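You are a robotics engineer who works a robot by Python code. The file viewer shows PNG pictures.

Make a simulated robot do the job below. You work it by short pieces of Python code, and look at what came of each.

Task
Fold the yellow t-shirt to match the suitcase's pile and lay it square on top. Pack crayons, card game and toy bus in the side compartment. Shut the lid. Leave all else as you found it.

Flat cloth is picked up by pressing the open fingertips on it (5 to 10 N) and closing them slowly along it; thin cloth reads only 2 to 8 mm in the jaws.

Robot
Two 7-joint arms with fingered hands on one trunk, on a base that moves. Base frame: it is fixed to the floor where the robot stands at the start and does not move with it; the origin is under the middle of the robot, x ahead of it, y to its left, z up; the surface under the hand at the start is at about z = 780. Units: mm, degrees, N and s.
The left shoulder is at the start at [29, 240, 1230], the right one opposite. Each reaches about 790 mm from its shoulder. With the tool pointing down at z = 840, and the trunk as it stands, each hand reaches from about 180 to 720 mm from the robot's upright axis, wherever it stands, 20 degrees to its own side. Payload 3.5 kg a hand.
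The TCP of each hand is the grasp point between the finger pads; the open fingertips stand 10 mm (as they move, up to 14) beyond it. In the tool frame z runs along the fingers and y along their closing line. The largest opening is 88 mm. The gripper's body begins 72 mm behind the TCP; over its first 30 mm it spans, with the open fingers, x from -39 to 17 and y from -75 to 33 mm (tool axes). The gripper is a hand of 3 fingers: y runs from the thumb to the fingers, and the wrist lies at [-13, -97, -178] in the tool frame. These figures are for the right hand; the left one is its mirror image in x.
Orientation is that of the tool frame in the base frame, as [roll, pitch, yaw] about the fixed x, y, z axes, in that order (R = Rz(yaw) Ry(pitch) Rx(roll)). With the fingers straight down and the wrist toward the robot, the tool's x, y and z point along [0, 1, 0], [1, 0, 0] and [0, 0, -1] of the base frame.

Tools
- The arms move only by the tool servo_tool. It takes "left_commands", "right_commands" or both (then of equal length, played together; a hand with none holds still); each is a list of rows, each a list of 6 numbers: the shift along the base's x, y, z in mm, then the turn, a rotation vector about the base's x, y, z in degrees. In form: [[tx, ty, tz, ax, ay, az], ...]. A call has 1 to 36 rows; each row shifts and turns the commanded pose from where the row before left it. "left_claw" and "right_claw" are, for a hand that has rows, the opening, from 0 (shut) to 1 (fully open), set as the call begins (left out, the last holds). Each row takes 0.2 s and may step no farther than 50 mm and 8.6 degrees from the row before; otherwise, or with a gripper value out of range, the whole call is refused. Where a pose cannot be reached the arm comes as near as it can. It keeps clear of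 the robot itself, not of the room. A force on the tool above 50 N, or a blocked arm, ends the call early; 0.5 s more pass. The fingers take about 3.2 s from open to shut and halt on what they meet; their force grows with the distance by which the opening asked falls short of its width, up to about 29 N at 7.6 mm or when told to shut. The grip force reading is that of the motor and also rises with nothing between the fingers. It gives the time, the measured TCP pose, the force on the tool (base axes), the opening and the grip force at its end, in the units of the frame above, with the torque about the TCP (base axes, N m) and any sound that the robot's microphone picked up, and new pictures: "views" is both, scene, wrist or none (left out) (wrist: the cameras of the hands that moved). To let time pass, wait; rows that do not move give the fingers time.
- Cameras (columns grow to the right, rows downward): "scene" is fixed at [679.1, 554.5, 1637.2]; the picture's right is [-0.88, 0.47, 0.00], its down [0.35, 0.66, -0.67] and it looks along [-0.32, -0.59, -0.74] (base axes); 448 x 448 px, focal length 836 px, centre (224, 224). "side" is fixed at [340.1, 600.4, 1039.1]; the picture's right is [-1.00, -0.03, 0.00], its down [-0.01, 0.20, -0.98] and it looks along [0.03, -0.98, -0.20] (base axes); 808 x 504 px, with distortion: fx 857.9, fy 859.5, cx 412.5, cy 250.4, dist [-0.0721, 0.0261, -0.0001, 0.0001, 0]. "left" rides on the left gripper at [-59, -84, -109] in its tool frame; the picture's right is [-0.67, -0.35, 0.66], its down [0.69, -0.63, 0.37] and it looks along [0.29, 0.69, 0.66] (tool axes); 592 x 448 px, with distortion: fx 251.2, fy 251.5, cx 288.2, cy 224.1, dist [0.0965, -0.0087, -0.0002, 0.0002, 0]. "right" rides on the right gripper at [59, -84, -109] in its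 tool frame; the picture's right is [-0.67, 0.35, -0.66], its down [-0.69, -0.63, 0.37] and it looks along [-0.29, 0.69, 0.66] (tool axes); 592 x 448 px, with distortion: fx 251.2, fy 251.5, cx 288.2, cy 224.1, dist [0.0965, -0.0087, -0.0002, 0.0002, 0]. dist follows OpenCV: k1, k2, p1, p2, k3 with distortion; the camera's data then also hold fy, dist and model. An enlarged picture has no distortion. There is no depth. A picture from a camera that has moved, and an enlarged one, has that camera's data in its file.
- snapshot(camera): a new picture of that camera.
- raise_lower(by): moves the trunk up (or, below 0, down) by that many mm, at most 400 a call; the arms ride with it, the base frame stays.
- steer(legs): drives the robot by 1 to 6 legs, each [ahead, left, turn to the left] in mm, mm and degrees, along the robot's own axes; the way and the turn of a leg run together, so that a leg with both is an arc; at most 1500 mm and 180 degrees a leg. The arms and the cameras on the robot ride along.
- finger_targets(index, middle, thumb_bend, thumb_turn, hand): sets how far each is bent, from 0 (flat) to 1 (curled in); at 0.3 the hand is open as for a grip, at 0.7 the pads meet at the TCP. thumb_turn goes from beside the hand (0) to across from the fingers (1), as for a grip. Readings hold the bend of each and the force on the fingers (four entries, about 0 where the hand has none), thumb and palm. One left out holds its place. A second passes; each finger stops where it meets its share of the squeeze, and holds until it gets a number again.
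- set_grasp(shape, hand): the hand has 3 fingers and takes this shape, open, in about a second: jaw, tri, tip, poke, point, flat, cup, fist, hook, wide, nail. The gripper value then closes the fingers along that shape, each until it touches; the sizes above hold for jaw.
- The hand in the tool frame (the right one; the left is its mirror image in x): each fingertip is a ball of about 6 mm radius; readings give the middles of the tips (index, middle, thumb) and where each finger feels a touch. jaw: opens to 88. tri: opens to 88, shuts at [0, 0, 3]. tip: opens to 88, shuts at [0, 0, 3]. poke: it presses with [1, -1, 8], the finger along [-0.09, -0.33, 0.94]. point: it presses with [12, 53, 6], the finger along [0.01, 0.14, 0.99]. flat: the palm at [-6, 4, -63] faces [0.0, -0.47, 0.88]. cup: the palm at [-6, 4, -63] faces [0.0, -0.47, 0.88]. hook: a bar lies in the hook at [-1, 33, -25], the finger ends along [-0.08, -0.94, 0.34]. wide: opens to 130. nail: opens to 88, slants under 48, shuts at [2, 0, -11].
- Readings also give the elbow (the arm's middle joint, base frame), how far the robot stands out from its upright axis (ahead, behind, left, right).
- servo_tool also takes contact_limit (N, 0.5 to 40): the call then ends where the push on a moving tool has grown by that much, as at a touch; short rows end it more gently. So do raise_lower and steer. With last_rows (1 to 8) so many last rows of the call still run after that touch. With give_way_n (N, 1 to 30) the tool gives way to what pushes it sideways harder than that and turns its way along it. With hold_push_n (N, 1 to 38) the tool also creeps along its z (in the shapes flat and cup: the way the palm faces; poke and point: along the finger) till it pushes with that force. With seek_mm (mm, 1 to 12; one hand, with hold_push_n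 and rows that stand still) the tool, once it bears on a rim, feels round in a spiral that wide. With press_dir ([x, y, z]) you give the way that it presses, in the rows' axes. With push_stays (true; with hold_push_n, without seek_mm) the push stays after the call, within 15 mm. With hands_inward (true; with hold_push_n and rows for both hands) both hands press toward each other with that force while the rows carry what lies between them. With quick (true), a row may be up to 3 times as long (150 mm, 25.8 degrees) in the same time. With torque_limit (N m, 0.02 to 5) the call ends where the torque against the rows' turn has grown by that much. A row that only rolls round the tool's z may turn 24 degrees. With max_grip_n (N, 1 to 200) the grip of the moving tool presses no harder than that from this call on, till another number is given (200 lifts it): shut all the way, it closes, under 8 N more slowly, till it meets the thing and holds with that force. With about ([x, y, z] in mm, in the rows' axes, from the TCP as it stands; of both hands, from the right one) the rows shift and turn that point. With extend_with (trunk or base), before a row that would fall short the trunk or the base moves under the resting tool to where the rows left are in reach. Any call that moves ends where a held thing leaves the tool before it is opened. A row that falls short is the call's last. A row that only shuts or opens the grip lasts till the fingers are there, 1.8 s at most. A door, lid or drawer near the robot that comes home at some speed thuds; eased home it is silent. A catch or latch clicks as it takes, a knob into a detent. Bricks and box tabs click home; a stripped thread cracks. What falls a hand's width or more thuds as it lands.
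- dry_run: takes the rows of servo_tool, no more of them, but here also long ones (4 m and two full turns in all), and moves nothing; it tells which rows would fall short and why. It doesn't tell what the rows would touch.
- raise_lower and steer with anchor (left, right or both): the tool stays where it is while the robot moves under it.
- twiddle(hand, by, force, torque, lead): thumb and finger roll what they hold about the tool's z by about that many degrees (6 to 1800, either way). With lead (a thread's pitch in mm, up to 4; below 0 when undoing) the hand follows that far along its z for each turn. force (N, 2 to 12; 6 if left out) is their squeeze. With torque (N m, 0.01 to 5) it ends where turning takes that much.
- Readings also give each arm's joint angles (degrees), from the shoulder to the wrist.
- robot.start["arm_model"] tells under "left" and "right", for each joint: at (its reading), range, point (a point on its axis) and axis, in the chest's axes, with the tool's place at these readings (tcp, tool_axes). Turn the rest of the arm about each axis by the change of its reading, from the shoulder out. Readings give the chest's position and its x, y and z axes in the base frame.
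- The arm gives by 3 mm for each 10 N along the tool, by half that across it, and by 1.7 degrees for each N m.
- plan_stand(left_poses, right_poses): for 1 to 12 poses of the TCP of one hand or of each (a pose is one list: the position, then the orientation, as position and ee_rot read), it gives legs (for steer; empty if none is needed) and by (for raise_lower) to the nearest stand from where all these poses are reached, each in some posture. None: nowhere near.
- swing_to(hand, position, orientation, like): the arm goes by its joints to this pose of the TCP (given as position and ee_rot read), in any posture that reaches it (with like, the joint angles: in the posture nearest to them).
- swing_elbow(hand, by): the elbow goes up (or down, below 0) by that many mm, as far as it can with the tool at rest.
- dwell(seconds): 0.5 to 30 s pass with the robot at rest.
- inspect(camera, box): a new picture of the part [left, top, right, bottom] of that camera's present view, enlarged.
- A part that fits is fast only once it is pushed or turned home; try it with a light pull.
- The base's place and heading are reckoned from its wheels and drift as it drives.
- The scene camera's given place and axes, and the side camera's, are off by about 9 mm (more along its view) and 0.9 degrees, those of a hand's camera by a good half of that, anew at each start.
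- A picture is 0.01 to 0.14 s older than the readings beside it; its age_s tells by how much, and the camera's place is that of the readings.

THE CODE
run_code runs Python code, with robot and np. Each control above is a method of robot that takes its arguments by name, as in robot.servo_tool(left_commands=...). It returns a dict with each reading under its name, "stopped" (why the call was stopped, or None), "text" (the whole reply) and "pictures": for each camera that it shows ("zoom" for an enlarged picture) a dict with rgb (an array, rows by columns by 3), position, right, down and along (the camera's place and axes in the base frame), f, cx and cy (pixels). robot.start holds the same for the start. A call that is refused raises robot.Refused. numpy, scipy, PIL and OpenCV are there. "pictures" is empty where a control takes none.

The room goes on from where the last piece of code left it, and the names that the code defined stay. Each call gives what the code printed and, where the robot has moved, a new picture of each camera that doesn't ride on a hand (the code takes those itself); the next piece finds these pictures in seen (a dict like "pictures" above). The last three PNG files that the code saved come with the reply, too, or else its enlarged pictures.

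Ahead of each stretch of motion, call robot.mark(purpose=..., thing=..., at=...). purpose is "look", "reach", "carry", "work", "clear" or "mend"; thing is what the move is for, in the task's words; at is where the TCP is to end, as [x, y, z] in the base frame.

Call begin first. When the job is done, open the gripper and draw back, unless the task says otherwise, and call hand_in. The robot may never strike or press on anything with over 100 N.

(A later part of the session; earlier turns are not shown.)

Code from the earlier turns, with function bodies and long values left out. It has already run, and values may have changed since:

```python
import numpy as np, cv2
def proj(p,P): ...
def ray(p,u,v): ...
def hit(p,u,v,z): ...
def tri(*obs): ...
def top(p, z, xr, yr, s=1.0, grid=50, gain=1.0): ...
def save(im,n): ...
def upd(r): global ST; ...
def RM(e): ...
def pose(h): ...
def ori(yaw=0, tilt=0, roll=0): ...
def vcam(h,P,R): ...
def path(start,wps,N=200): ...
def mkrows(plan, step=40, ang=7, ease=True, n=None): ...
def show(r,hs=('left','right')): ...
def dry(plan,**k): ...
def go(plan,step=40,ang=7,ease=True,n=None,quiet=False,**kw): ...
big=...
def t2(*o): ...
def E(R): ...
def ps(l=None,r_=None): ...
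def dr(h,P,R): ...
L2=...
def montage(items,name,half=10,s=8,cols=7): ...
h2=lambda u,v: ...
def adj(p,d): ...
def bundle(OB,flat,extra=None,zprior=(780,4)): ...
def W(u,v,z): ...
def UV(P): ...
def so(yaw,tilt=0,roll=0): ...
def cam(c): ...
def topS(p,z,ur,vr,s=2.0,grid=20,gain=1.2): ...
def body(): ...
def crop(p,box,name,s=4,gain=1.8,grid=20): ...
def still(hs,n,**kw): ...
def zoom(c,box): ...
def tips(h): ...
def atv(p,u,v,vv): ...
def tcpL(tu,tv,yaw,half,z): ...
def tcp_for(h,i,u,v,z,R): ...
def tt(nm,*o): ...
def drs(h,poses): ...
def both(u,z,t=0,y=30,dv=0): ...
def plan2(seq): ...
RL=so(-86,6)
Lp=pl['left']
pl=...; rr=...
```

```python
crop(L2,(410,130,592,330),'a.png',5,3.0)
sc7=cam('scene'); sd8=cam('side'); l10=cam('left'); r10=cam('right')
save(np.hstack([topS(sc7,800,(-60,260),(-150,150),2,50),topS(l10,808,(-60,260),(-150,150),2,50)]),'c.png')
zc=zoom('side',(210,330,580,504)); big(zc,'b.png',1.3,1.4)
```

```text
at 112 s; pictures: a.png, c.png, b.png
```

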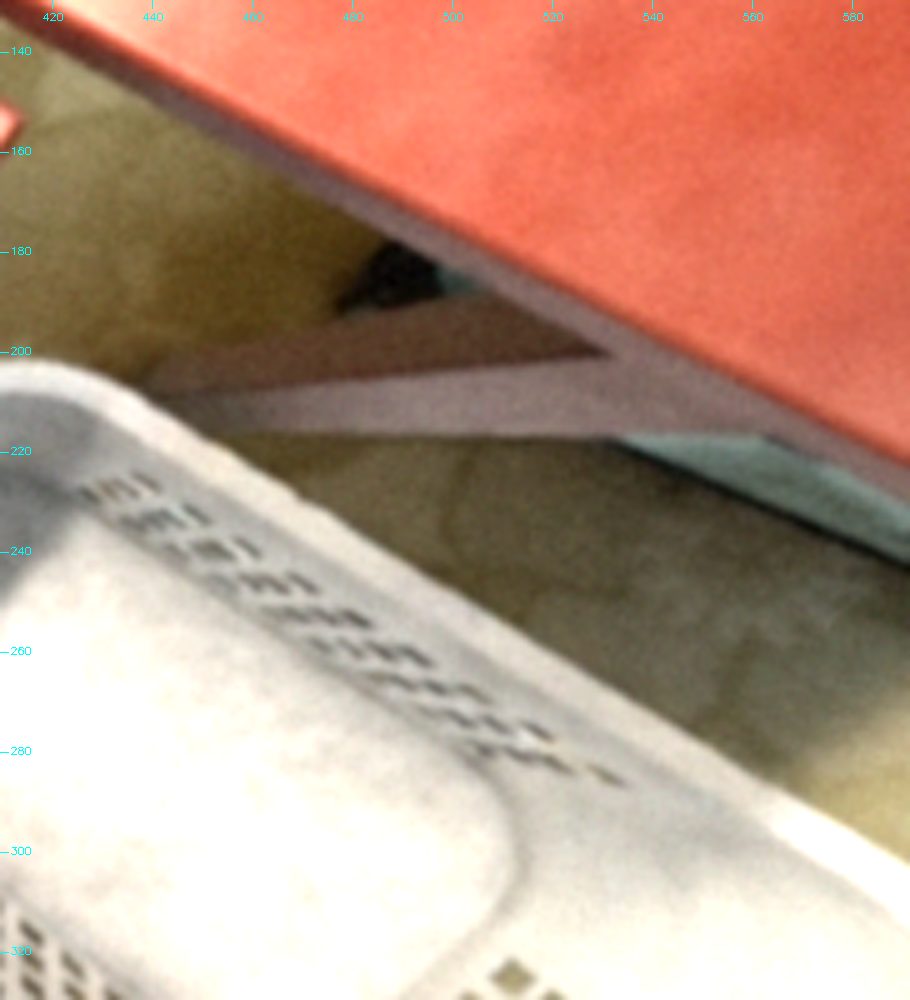

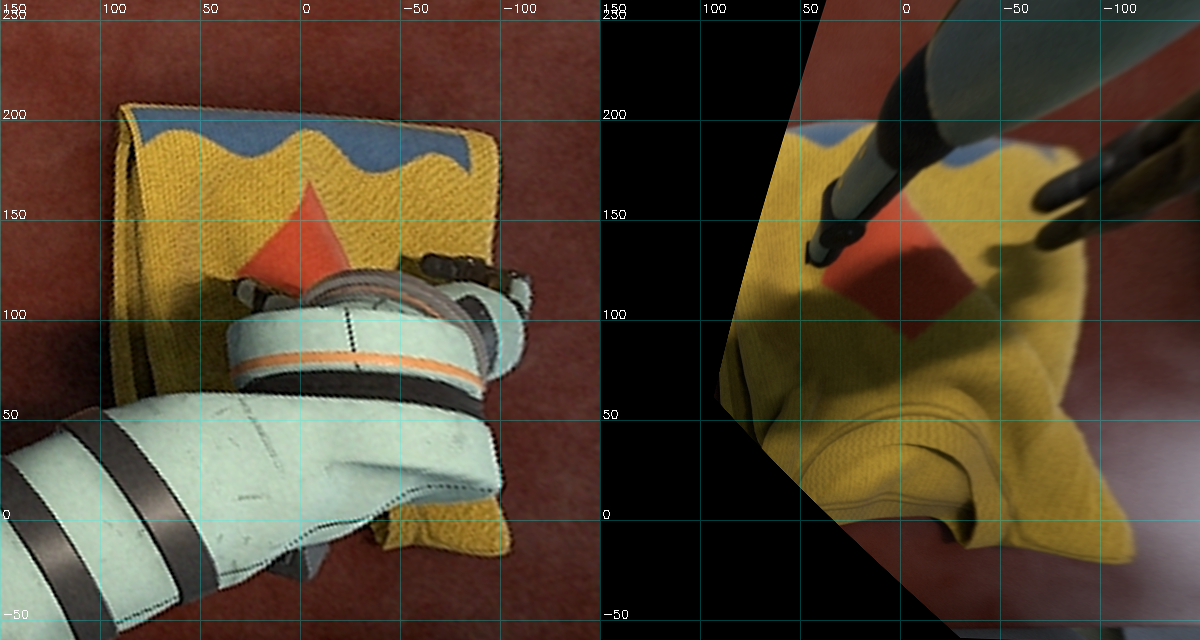

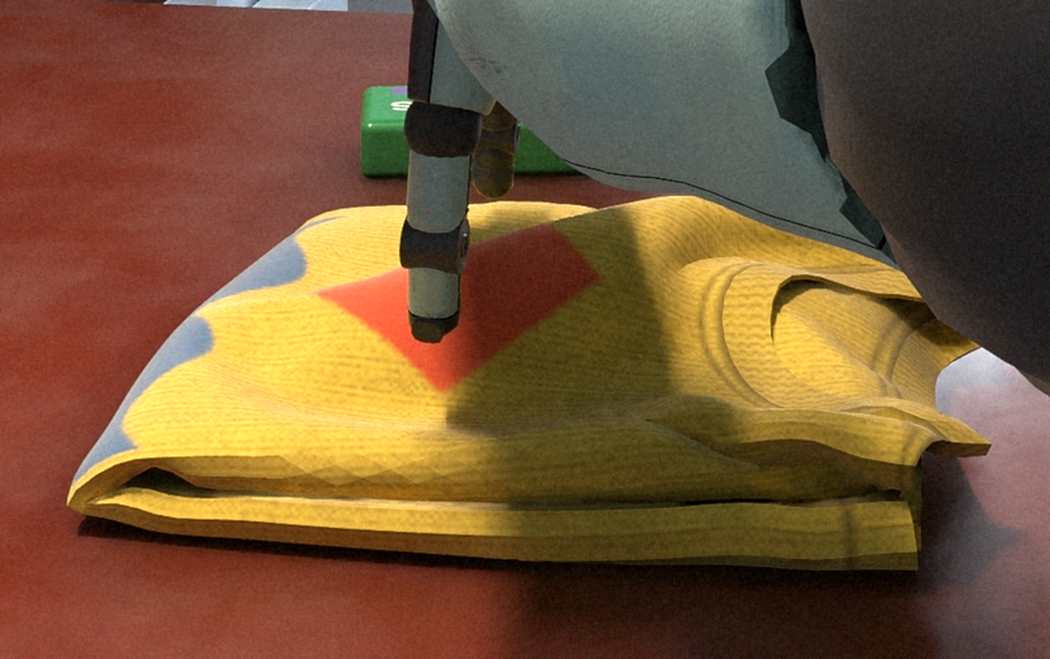

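```python
PD=-5.5  # pile heading
G=W(168,-3,805)
seq=[(W(170,0,880),so(-40,-10)),(W(200,-3,850),so(-5,-35)),(G,so(-5,-35)),(W(168,0,1040),so(-5,-35)),((480,150,1065),ori(-70,-35)),((540,300,1065),ori(-130,-35)),((620,425,1050),ori(-180+PD,-45))]
print(drs('left',seq[:3])); print(drs('left',seq[:4])); print(drs('left',seq))
for x,z,t in [(640,1000,-45),(660,1000,-50),(680,1000,-60),(700,1000,-60),(700,1000,-70),(720,1000,-75),(660,1000,-35)]:
    print(x,z,t,drs('left',seq+[((x,430,z),ori(-180+PD,t))]))
for t in (-35,-50,-60):
    print('end',t,drs('left',seq+[((640,430,980),ori(-180+PD,-50)),((590,436,880),ori(-180+PD,-50)),((570,440,800),ori(-180+PD,t))]))
```

```text
every row is in reach
every row is in reach
every row is in reach
640 1000 -45 every row is in reach
660 1000 -50 every row is in reach
680 1000 -60 every row is in reach
700 1000 -60 every row is in reach
700 1000 -70 every row is in reach
720 1000 -75 every row is in reach
660 1000 -35 left hand would fall short: row 8 (row 8: the arm is stretched; short by 6.0 mm and 1.0 degrees; the last pose is in reach with the trunk moved by -50.0 mm; with extend_with the robot looks for a place from which the rows are in r
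end -35 every row is in reach
end -50 every row is in reach
end -60 every row is in reach
at 112 s; pictures: scene, side
```

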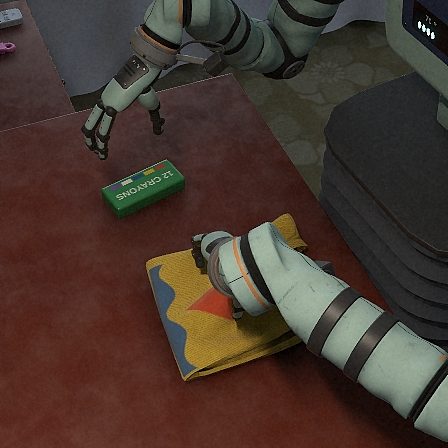

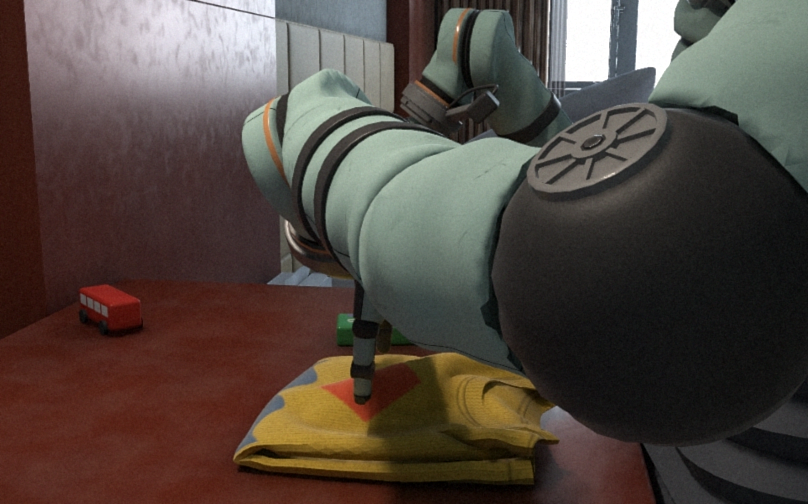

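```python
RG=so(-5,-33)
tipF=np.array([2.3,24.6,3.7])   # mean of index and middle at this opening
def tcpF(u,v,z,R=RG): return W(u,v,z)-R.apply(tipF)
pl={'left':[(W(160,0,862),so(-55,-8)),(W(200,-3,850),so(-18,-26)),(tcpF(220,-4,808),RG),(tcpF(212,-4,790),RG)]}
rr=dry(pl,step=25)
if 'every row' in rr['text']:
    robot.mark(purpose='reach',thing="folded yellow t-shirt, fold edge",at=tcpF(196,-3,788).round().tolist())
    r=go(pl,step=25,left_claw=0.44); body(); print(tips('left'))
    big(cam('left'),'a.png',1.5); zc=zoom('side',(150,300,450,490)); big(zc,'b.png',1.3,1.4)
    save(topS(cam('scene'),800,(-60,260),(-150,150),2,50),'c.png')
```

```text
every row is in reach
left fingertips at the last pose, as now bent (base frame): [[485.0, -27.0, 781.0], [489.0, -14.0, 782.0], [419.0, -9.0, 827.0]]
t 115.9 stopped: None
  left [454.9, -16.3, 806.8] [-146.9, -0.3, 78.3] F [-0.1, 0.9, 1.9] gap 38.6 grip 0.1
   ["left joints allow a turn about the tool's z of: [90.0, -70.0]"]
chest [11.4, -0.8, 1159.9] [[0.992, 0.0, -0.129], [0.0, 1.0, 0.001], [0.129, -0.001, 0.992]] elb [347.0, 249.0, 1049.0] [110.0, -331.0, 873.0] travel [-236.0, 218.0] out [530.0, 230.0, 320.0, 390.0] base [4.1, -0.2, -0.2]
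 q [72.4, 20.1, -70.4, 77.1, 94.6, -99.6, 89.0] [12.5, 18.5, -2.4, 137.8, 61.0, -129.5, 62.2]
[[211.8, -11.2, 790.5], [213.4, 2.0, 790.7], [170.6, -3.4, 819.7]]
at 116 s; pictures: scene, side, a.png, b.png, c.png
```

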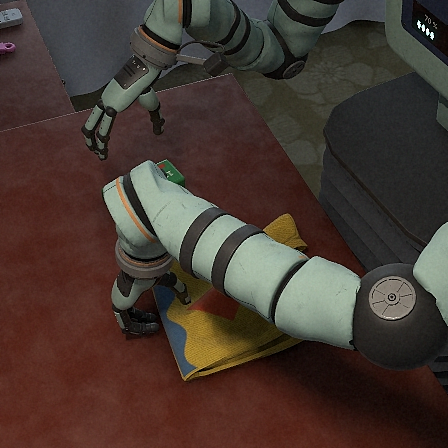

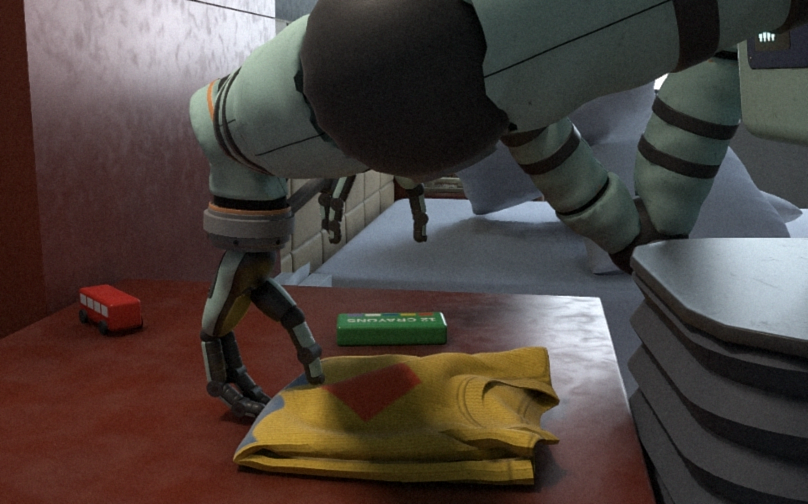

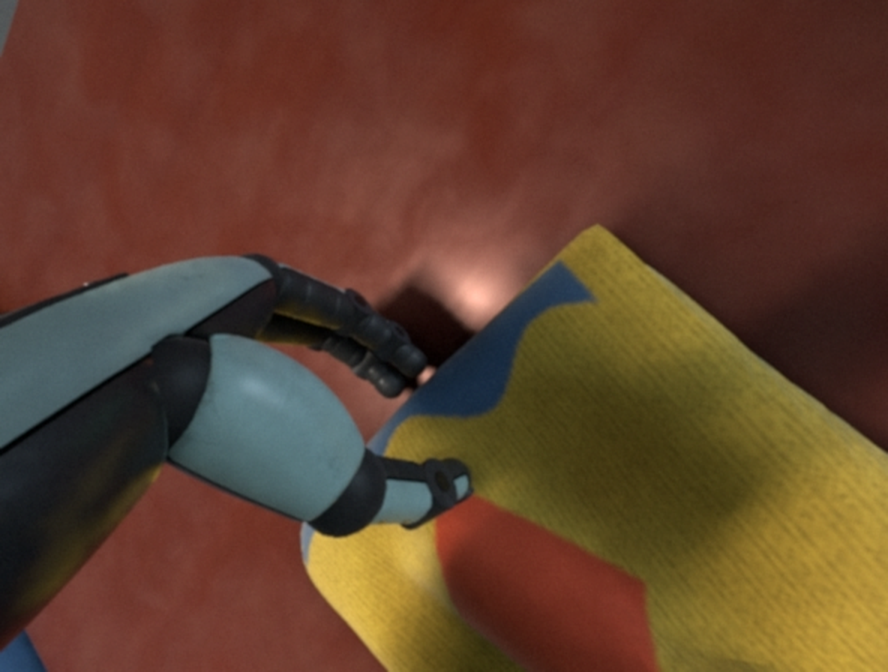

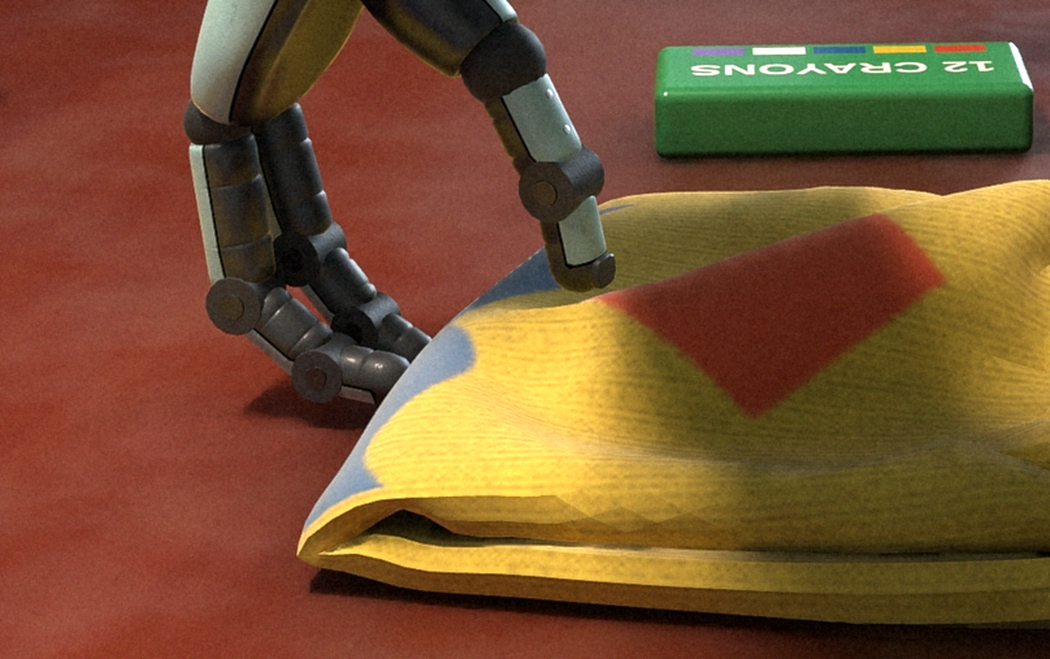

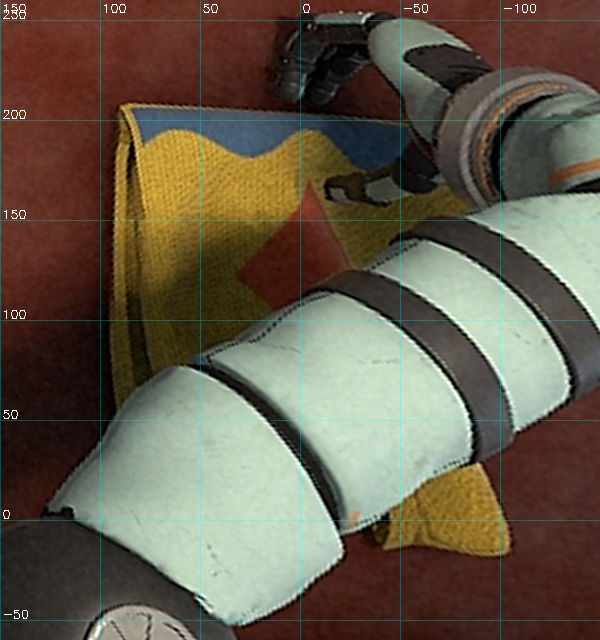

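```python
pl={'left':[(tcpF(207,-4,787.5),RG),(tcpF(188,-2.5,787),RG)]}
r=go(pl,step=7); print(tips('left'))
big(cam('left'),'a.png',1.5); zc=zoom('side',(150,300,450,490)); big(zc,'b.png',1.3,1.4)
save(topS(cam('scene'),800,(-60,260),(-150,150),2,50),'c.png')
```

```text
t 117.2 stopped: None
  left [431.2, -11.3, 803.4] [-147.2, 0.3, 78.8] F [1.6, -0.4, 1.1] gap 38.9 grip 0.0
   ["left joints allow a turn about the tool's z of: [100.0, -80.0]"]
[[187.9, -8.9, 787.3], [189.3, 4.3, 787.3], [146.4, -1.1, 816.2]]
at 117 s; pictures: scene, side, a.png, b.png, c.png
```

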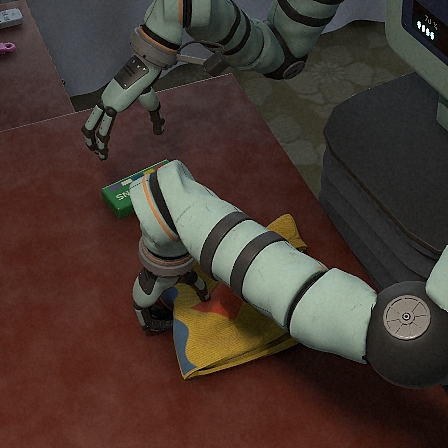

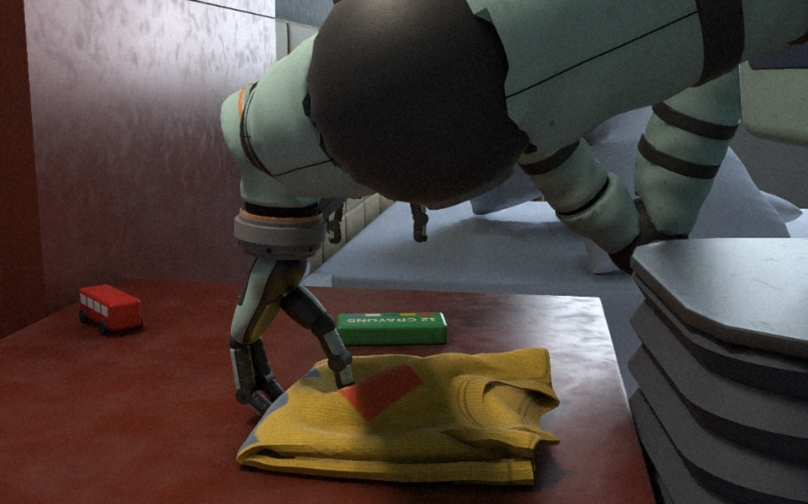

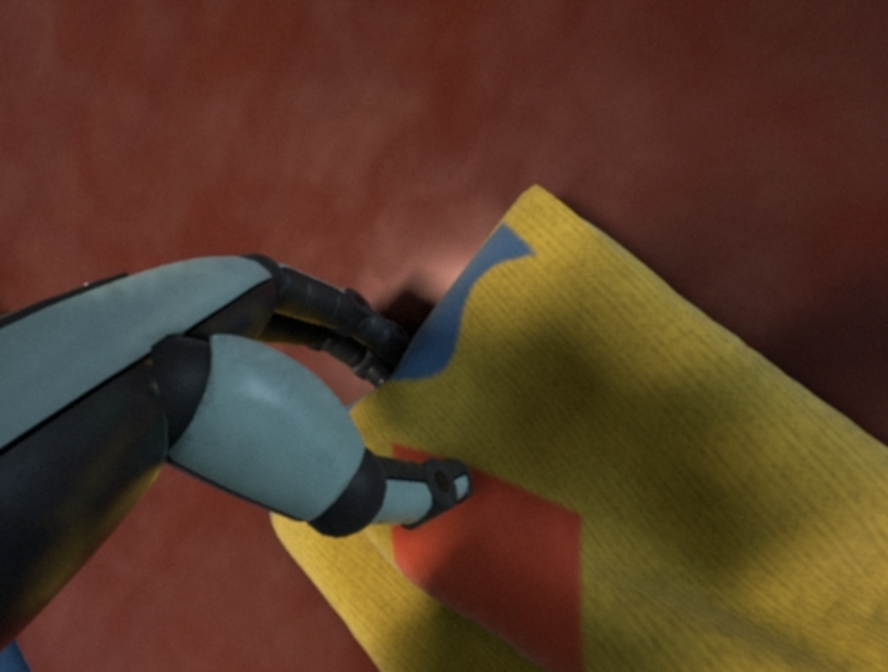

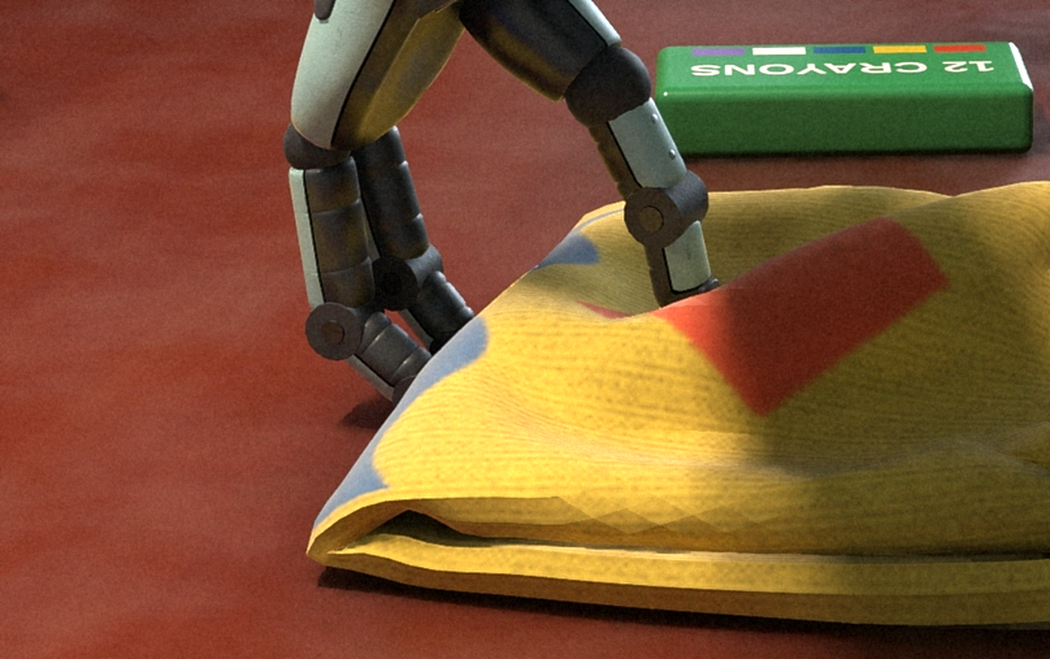

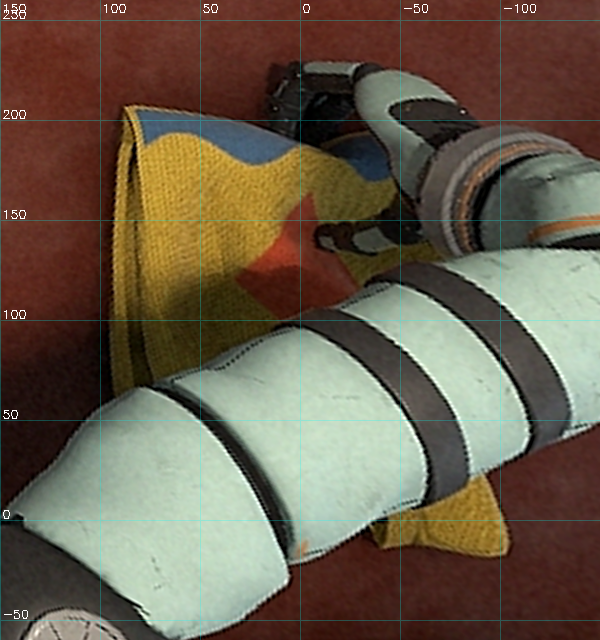

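```python
PL,_=pose('left')
pl={'left':[(PL+(W(8,0,-1)-W(0,0,0)),RG)]}
r=go(pl,n=8,ease=False,left_claw=0)
r=still(['left'],4); print(tips('left'))
big(cam('left'),'a.png',1.5); zc=zoom('side',(150,300,450,490)); big(zc,'b.png',1.3,1.4)
save(topS(cam('scene'),800,(-60,260),(-150,150),2,50),'c.png')
```

```text
t 119.4 stopped: None
  left [439.6, -12.7, 802.4] [-146.8, -0.2, 78.4] F [-0.5, 0.9, 2.7] gap 0.0 grip 25.1
   ["left joints allow a turn about the tool's z of: [100.0, -80.0]"]
t 120.4 stopped: None
  left [439.4, -12.6, 802.4] [-146.8, -0.2, 78.5] F [-0.7, 0.9, 2.7] gap 0.0 grip 28.9
   ["left joints allow a turn about the tool's z of: [100.0, -80.0]"]
[[177.5, -7.8, 797.4], [177.1, 6.0, 797.8], [167.0, -2.0, 804.6]]
at 120 s; pictures: scene, side, a.png, b.png, c.png
```

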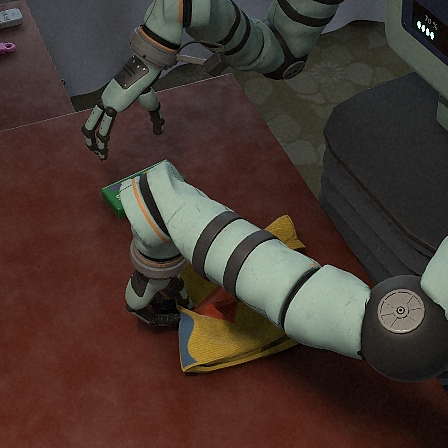

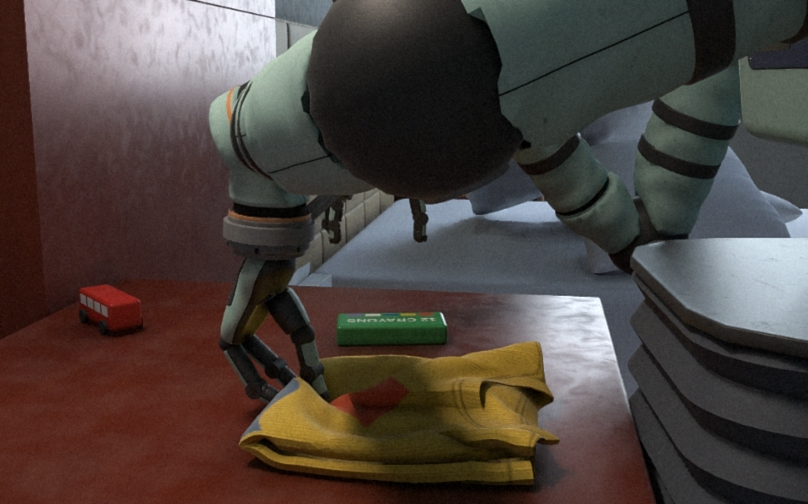

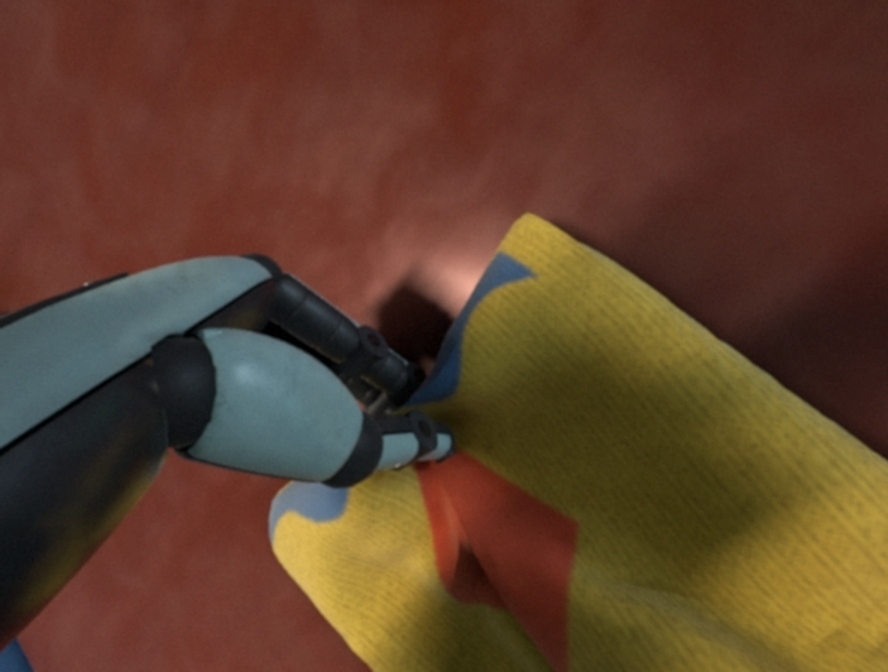

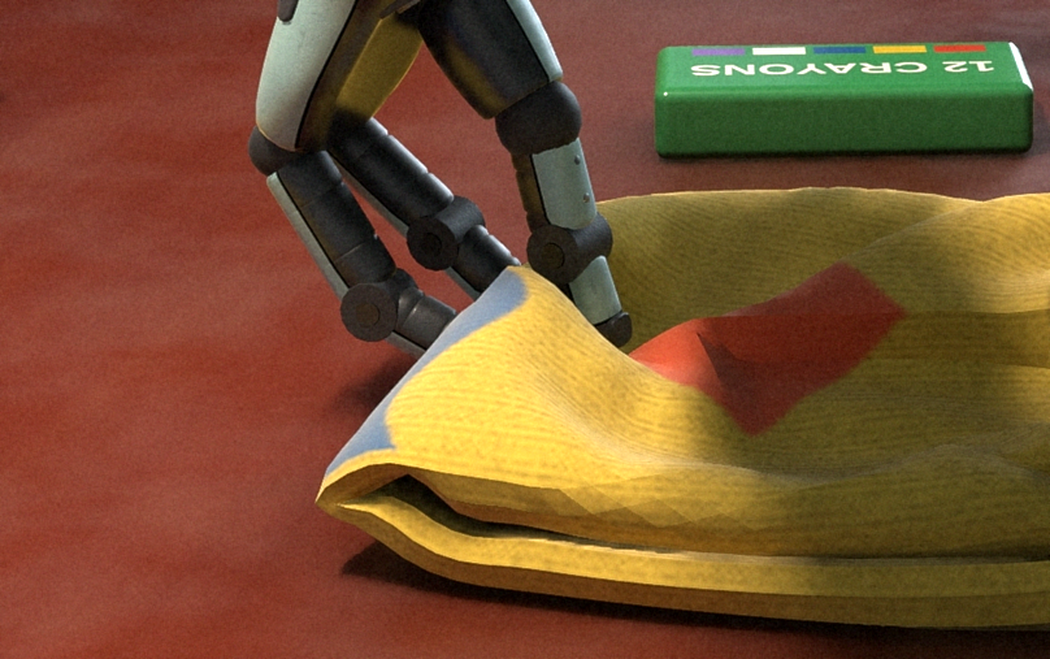

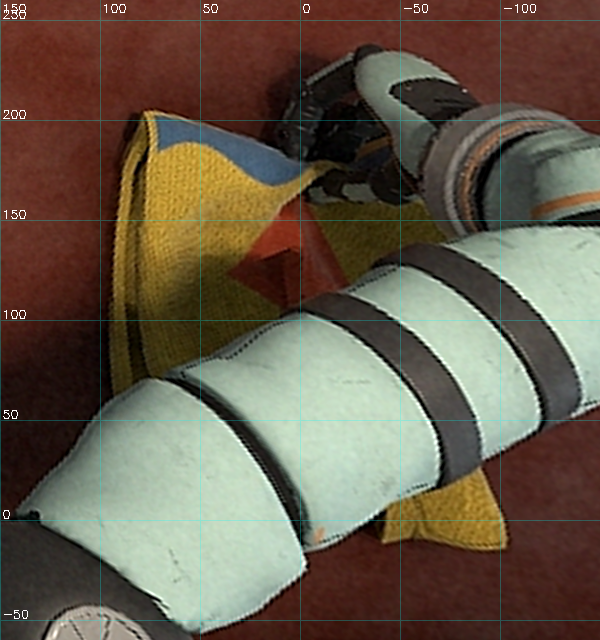

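```python
robot.mark(purpose='carry',thing="folded yellow t-shirt",at=[570,440,805])
pl={'left':[(W(176,-2,850),so(-5,-33)),(W(165,0,925),so(-5,-35))]}
r=go(pl,step=22); body()
big(cam('left'),'a.png',1.5)
```

```text
t 122.2 stopped: None
  left [426.9, -8.0, 925.2] [-145.2, 0.2, 78.6] F [-0.3, -0.5, 1.4] gap 0.0 grip 29.1
   ["left joints allow a turn about the tool's z of: [110.0, -70.0]"]
chest [11.2, -0.6, 1160.5] [[0.992, 0.0, -0.129], [0.0, 1.0, 0.0], [0.129, -0.0, 0.992]] elb [365.0, 277.0, 1120.0] [109.0, -331.0, 874.0] travel [-236.0, 218.0] out [510.0, 230.0, 330.0, 390.0] base [4.1, -0.2, -0.2]
 q [83.2, 29.0, -67.8, 92.8, 114.5, -111.8, 103.8] [12.4, 18.5, -2.4, 137.7, 60.8, -129.3, 62.1]
at 122 s; pictures: scene, side, a.png
```

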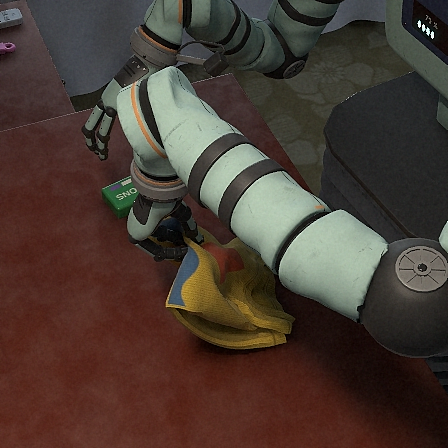

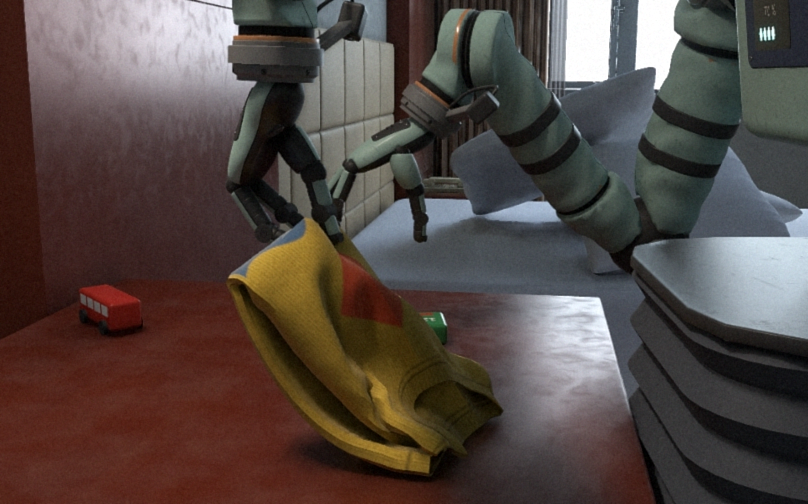

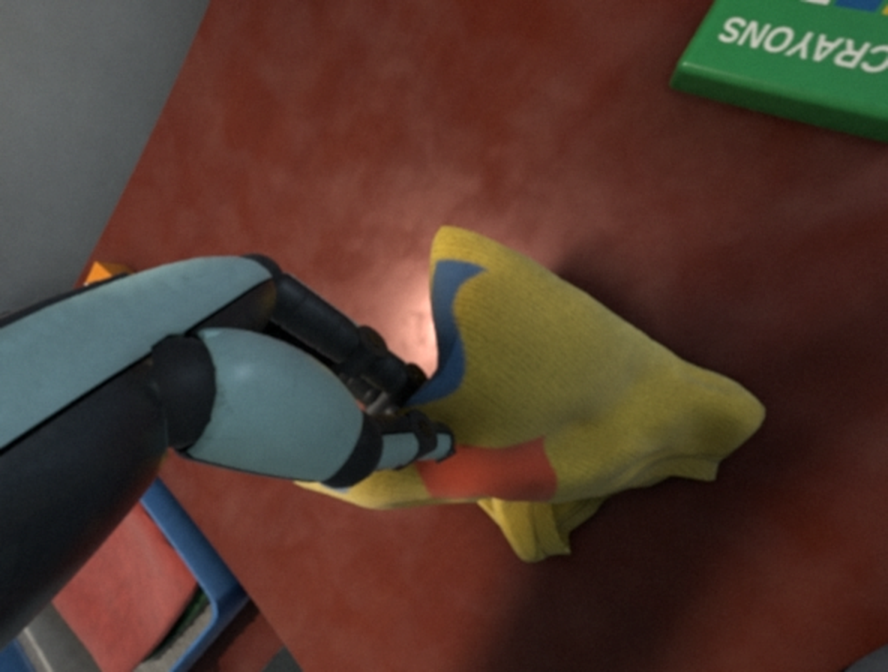

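```python
pl={'left':[(W(160,5,980),so(-5,-37)),(W(165,20,1030),so(-12,-40))]}
rr=dry(pl,step=22)
if 'every row' in rr['text']:
    r=go(pl,step=22); body()
    l11=cam('left'); big(l11,'a.png',1.5); sd9=cam('side'); sc9=cam('scene')
    big(cam('right'),'b.png',1.5)
```

```text
every row is in reach
left fingertips at the last pose, as now bent (base frame): [[427.0, 7.0, 1025.0], [431.0, 20.0, 1025.0], [419.0, 15.0, 1033.0]]
t 124.0 stopped: None
  left [429.4, 11.1, 1030.1] [-140.0, -0.2, 71.5] F [-1.8, 0.4, -0.9] gap 0.0 grip 28.8
   ["left joints allow a turn about the tool's z of: [80.0, -50.0]"]
chest [11.2, -0.7, 1160.6] [[0.992, 0.0, -0.128], [0.0, 1.0, 0.001], [0.128, -0.001, 0.992]] elb [369.0, 278.0, 1195.0] [109.0, -331.0, 874.0] travel [-236.0, 218.0] out [530.0, 230.0, 340.0, 390.0] base [4.1, -0.2, -0.2]
 q [95.9, 33.5, -66.3, 88.9, 137.5, -122.2, 99.4] [12.3, 18.6, -2.5, 137.7, 60.7, -129.2, 62.0]
at 125 s; pictures: scene, side, a.png, b.png
```

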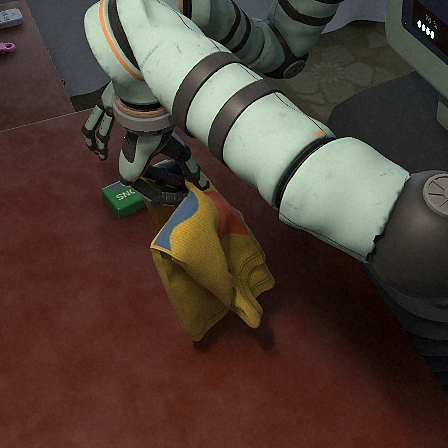

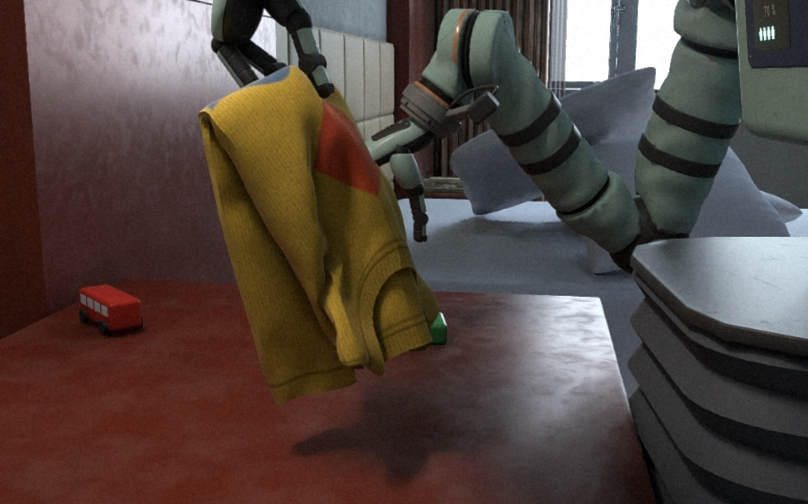

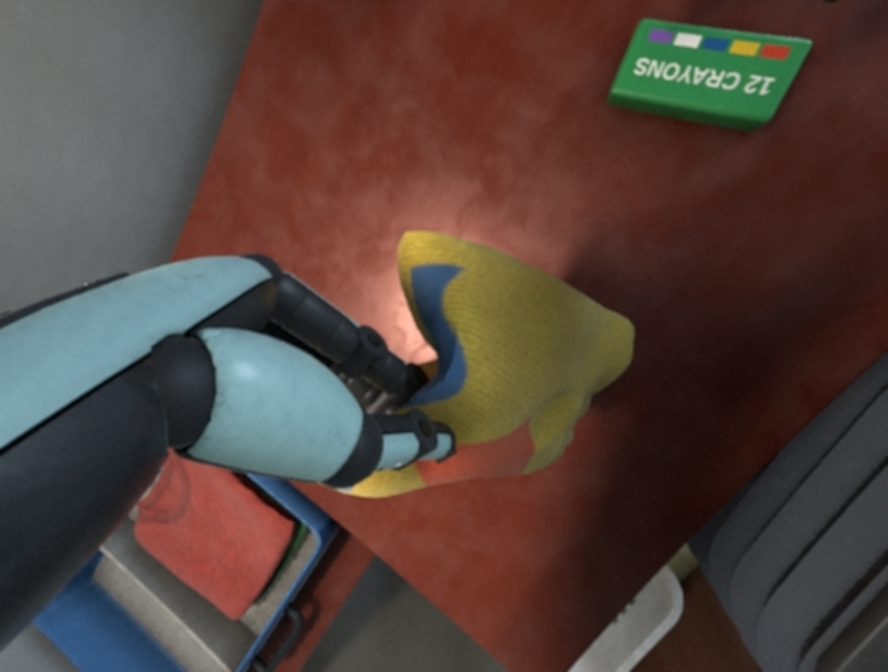

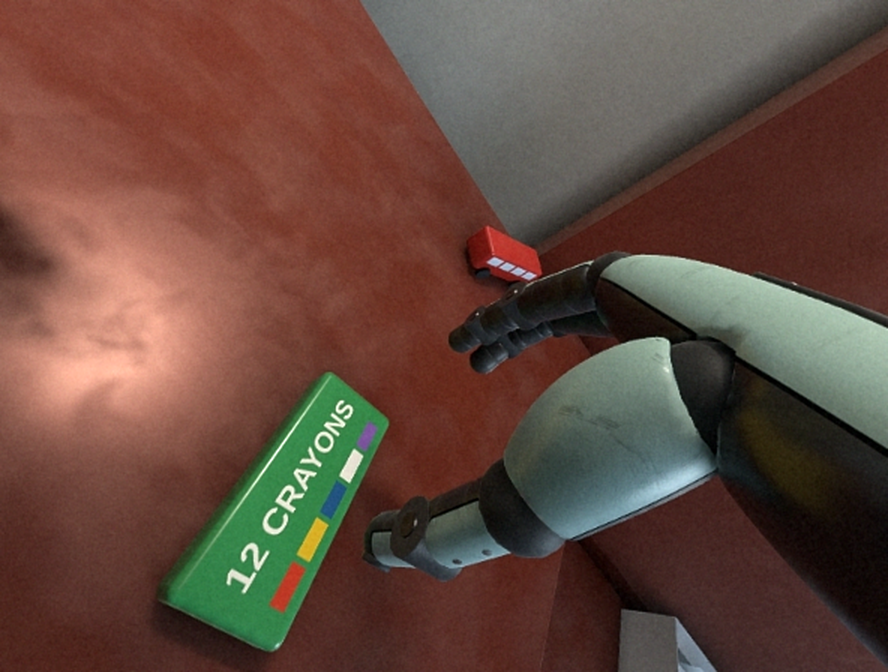

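```python
pl={'left':[((470,140,1045),ori(-70,-40)),((545,300,1042),ori(-130,-42)),((650,420,1022),ori(-180+PD,-48))]}
rr=dry(pl,step=32,ang=7)
if 'every row' in rr['text']:
    r=go(pl,step=32,ang=7); body()
    l12=cam('left'); big(l12,'a.png',2)
    save(top(l12,777,(450,850),(230,630),2.2,50,1.3),'b.png')
```

```text
every row is in reach
left fingertips at the last pose, as now bent (base frame): [[651.0, 425.0, 1017.0], [651.0, 411.0, 1017.0], [659.0, 419.0, 1026.0]]
t 132.0 stopped: None
  left [650.0, 419.9, 1021.8] [-132.2, 0.2, -95.3] F [1.9, -1.4, 0.0] gap 0.0 grip 29.1
   ["left joints allow a turn about the tool's z of: [60.0, -360.0]"]
chest [11.8, 0.7, 1159.5] [[0.992, -0.0, -0.13], [0.0, 1.0, -0.001], [0.13, 0.001, 0.992]] elb [314.0, 402.0, 1105.0] [110.0, -331.0, 873.0] travel [-236.0, 218.0] out [670.0, 230.0, 500.0, 390.0] base [4.1, -0.2, -0.2]
 q [67.1, 48.0, -11.6, 57.4, 97.4, -134.2, -133.0] [12.5, 18.5, -2.3, 137.9, 61.1, -129.8, 62.3]
at 132 s; pictures: scene, side, a.png, b.png
```

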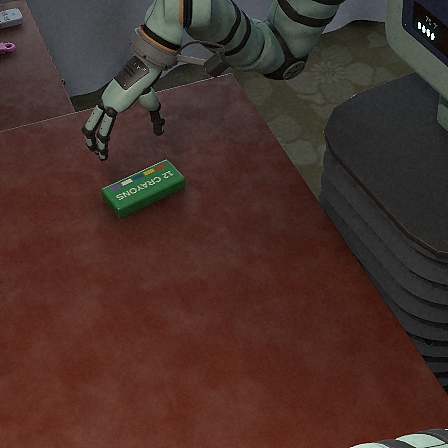

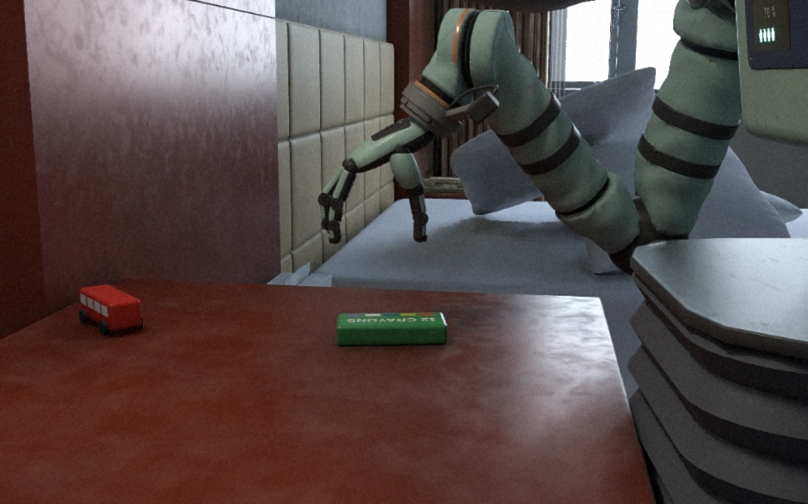

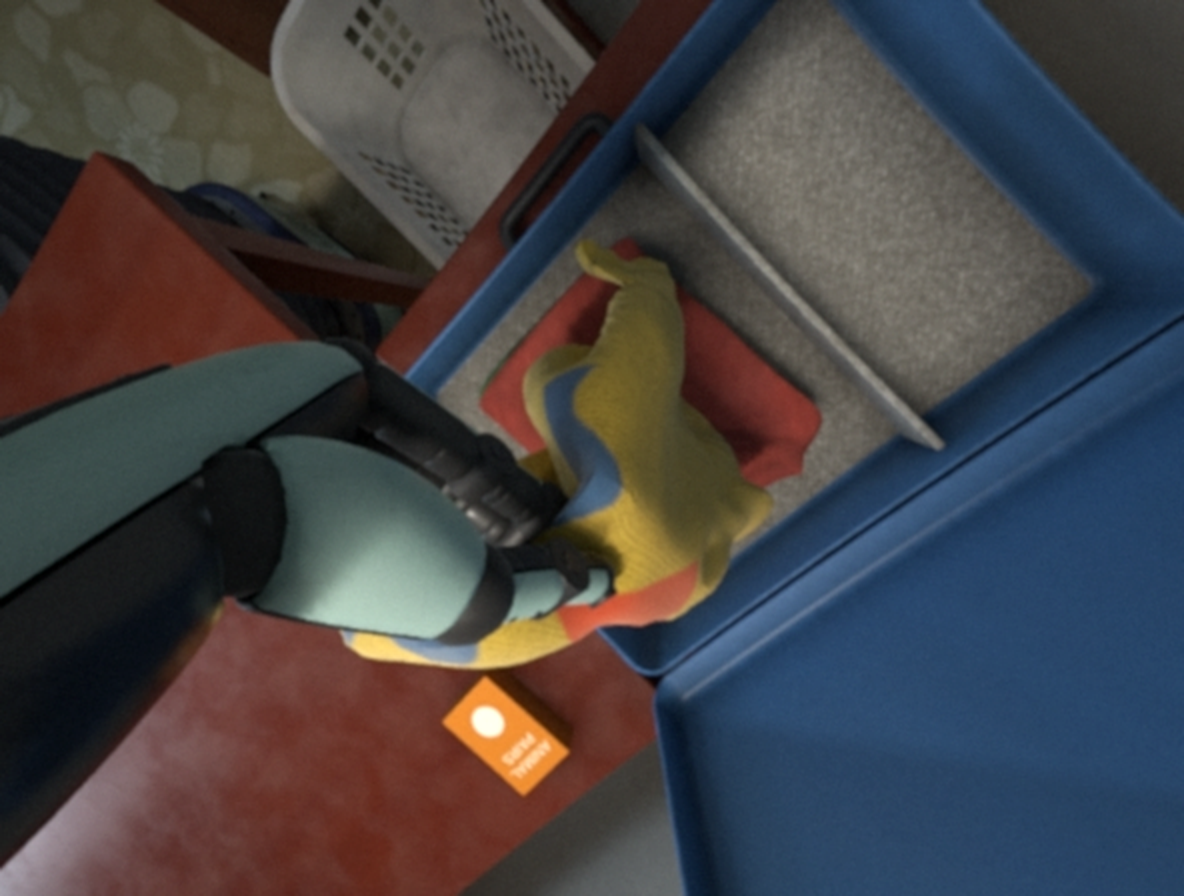

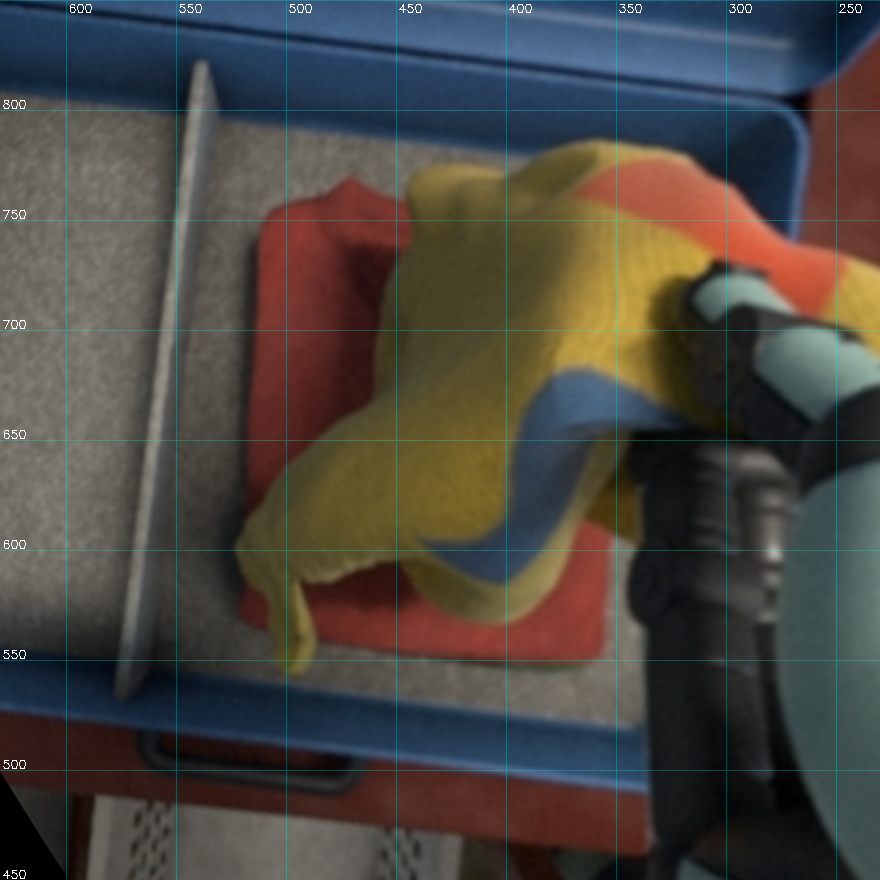

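```python
za=zoom('left',(160,100,420,350)); big(za,'a.png',2,1.7)
for z in (1010,990,970): print(z,'L spine corner',hit(l12,545/2,365/2,z).round(),'R spine corner',hit(l12,348/2,640/2,z).round())
for z in (860,840,820): print(z,'flap tip',hit(l12,583/2,245/2,z).round(),'hem corner',hit(l12,665/2,262/2,z).round(),'shoulder',hit(l12,770/2,497/2,z).round(),'other',hit(l12,525/2,460/2,z).round())
print(l12['position'])
for P,R in [((470,60,960),ori(45,15)),((520,80,950),ori(50,20))]:
    c=vcam('right',P,R); print((1.5*proj(c,np.array([(650,420,1020),(650,420,820),(550,440,780),(760,420,780)]))).round().tolist(), drs('right',[(P,R)]))
```

```text
1010 L spine corner [ 612.  460. 1010.] R spine corner [ 615.  341. 1010.]
990 L spine corner [609. 456. 990.] R spine corner [612. 320. 990.]
970 L spine corner [606. 452. 970.] R spine corner [609. 300. 970.]
860 flap tip [567. 497. 860.] hem corner [608. 516. 860.] shoulder [738. 454. 860.] other [614. 377. 860.]
840 flap tip [562. 497. 840.] hem corner [607. 518. 840.] shoulder [745. 451. 840.] other [612. 369. 840.]
820 flap tip [558. 498. 820.] hem corner [605. 520. 820.] shoulder [752. 449. 820.] other [611. 362. 820.]
[ 634.87089882  488.02786782 1154.9000488 ]
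[[450.0, 56.0], [335.0, 194.0], [237.0, 167.0], [376.0, 242.0]] every row is in reach
[[436.0, 80.0], [315.0, 219.0], [206.0, 186.0], [360.0, 273.0]] every row is in reach
at 133 s; pictures: scene, side, a.png
```

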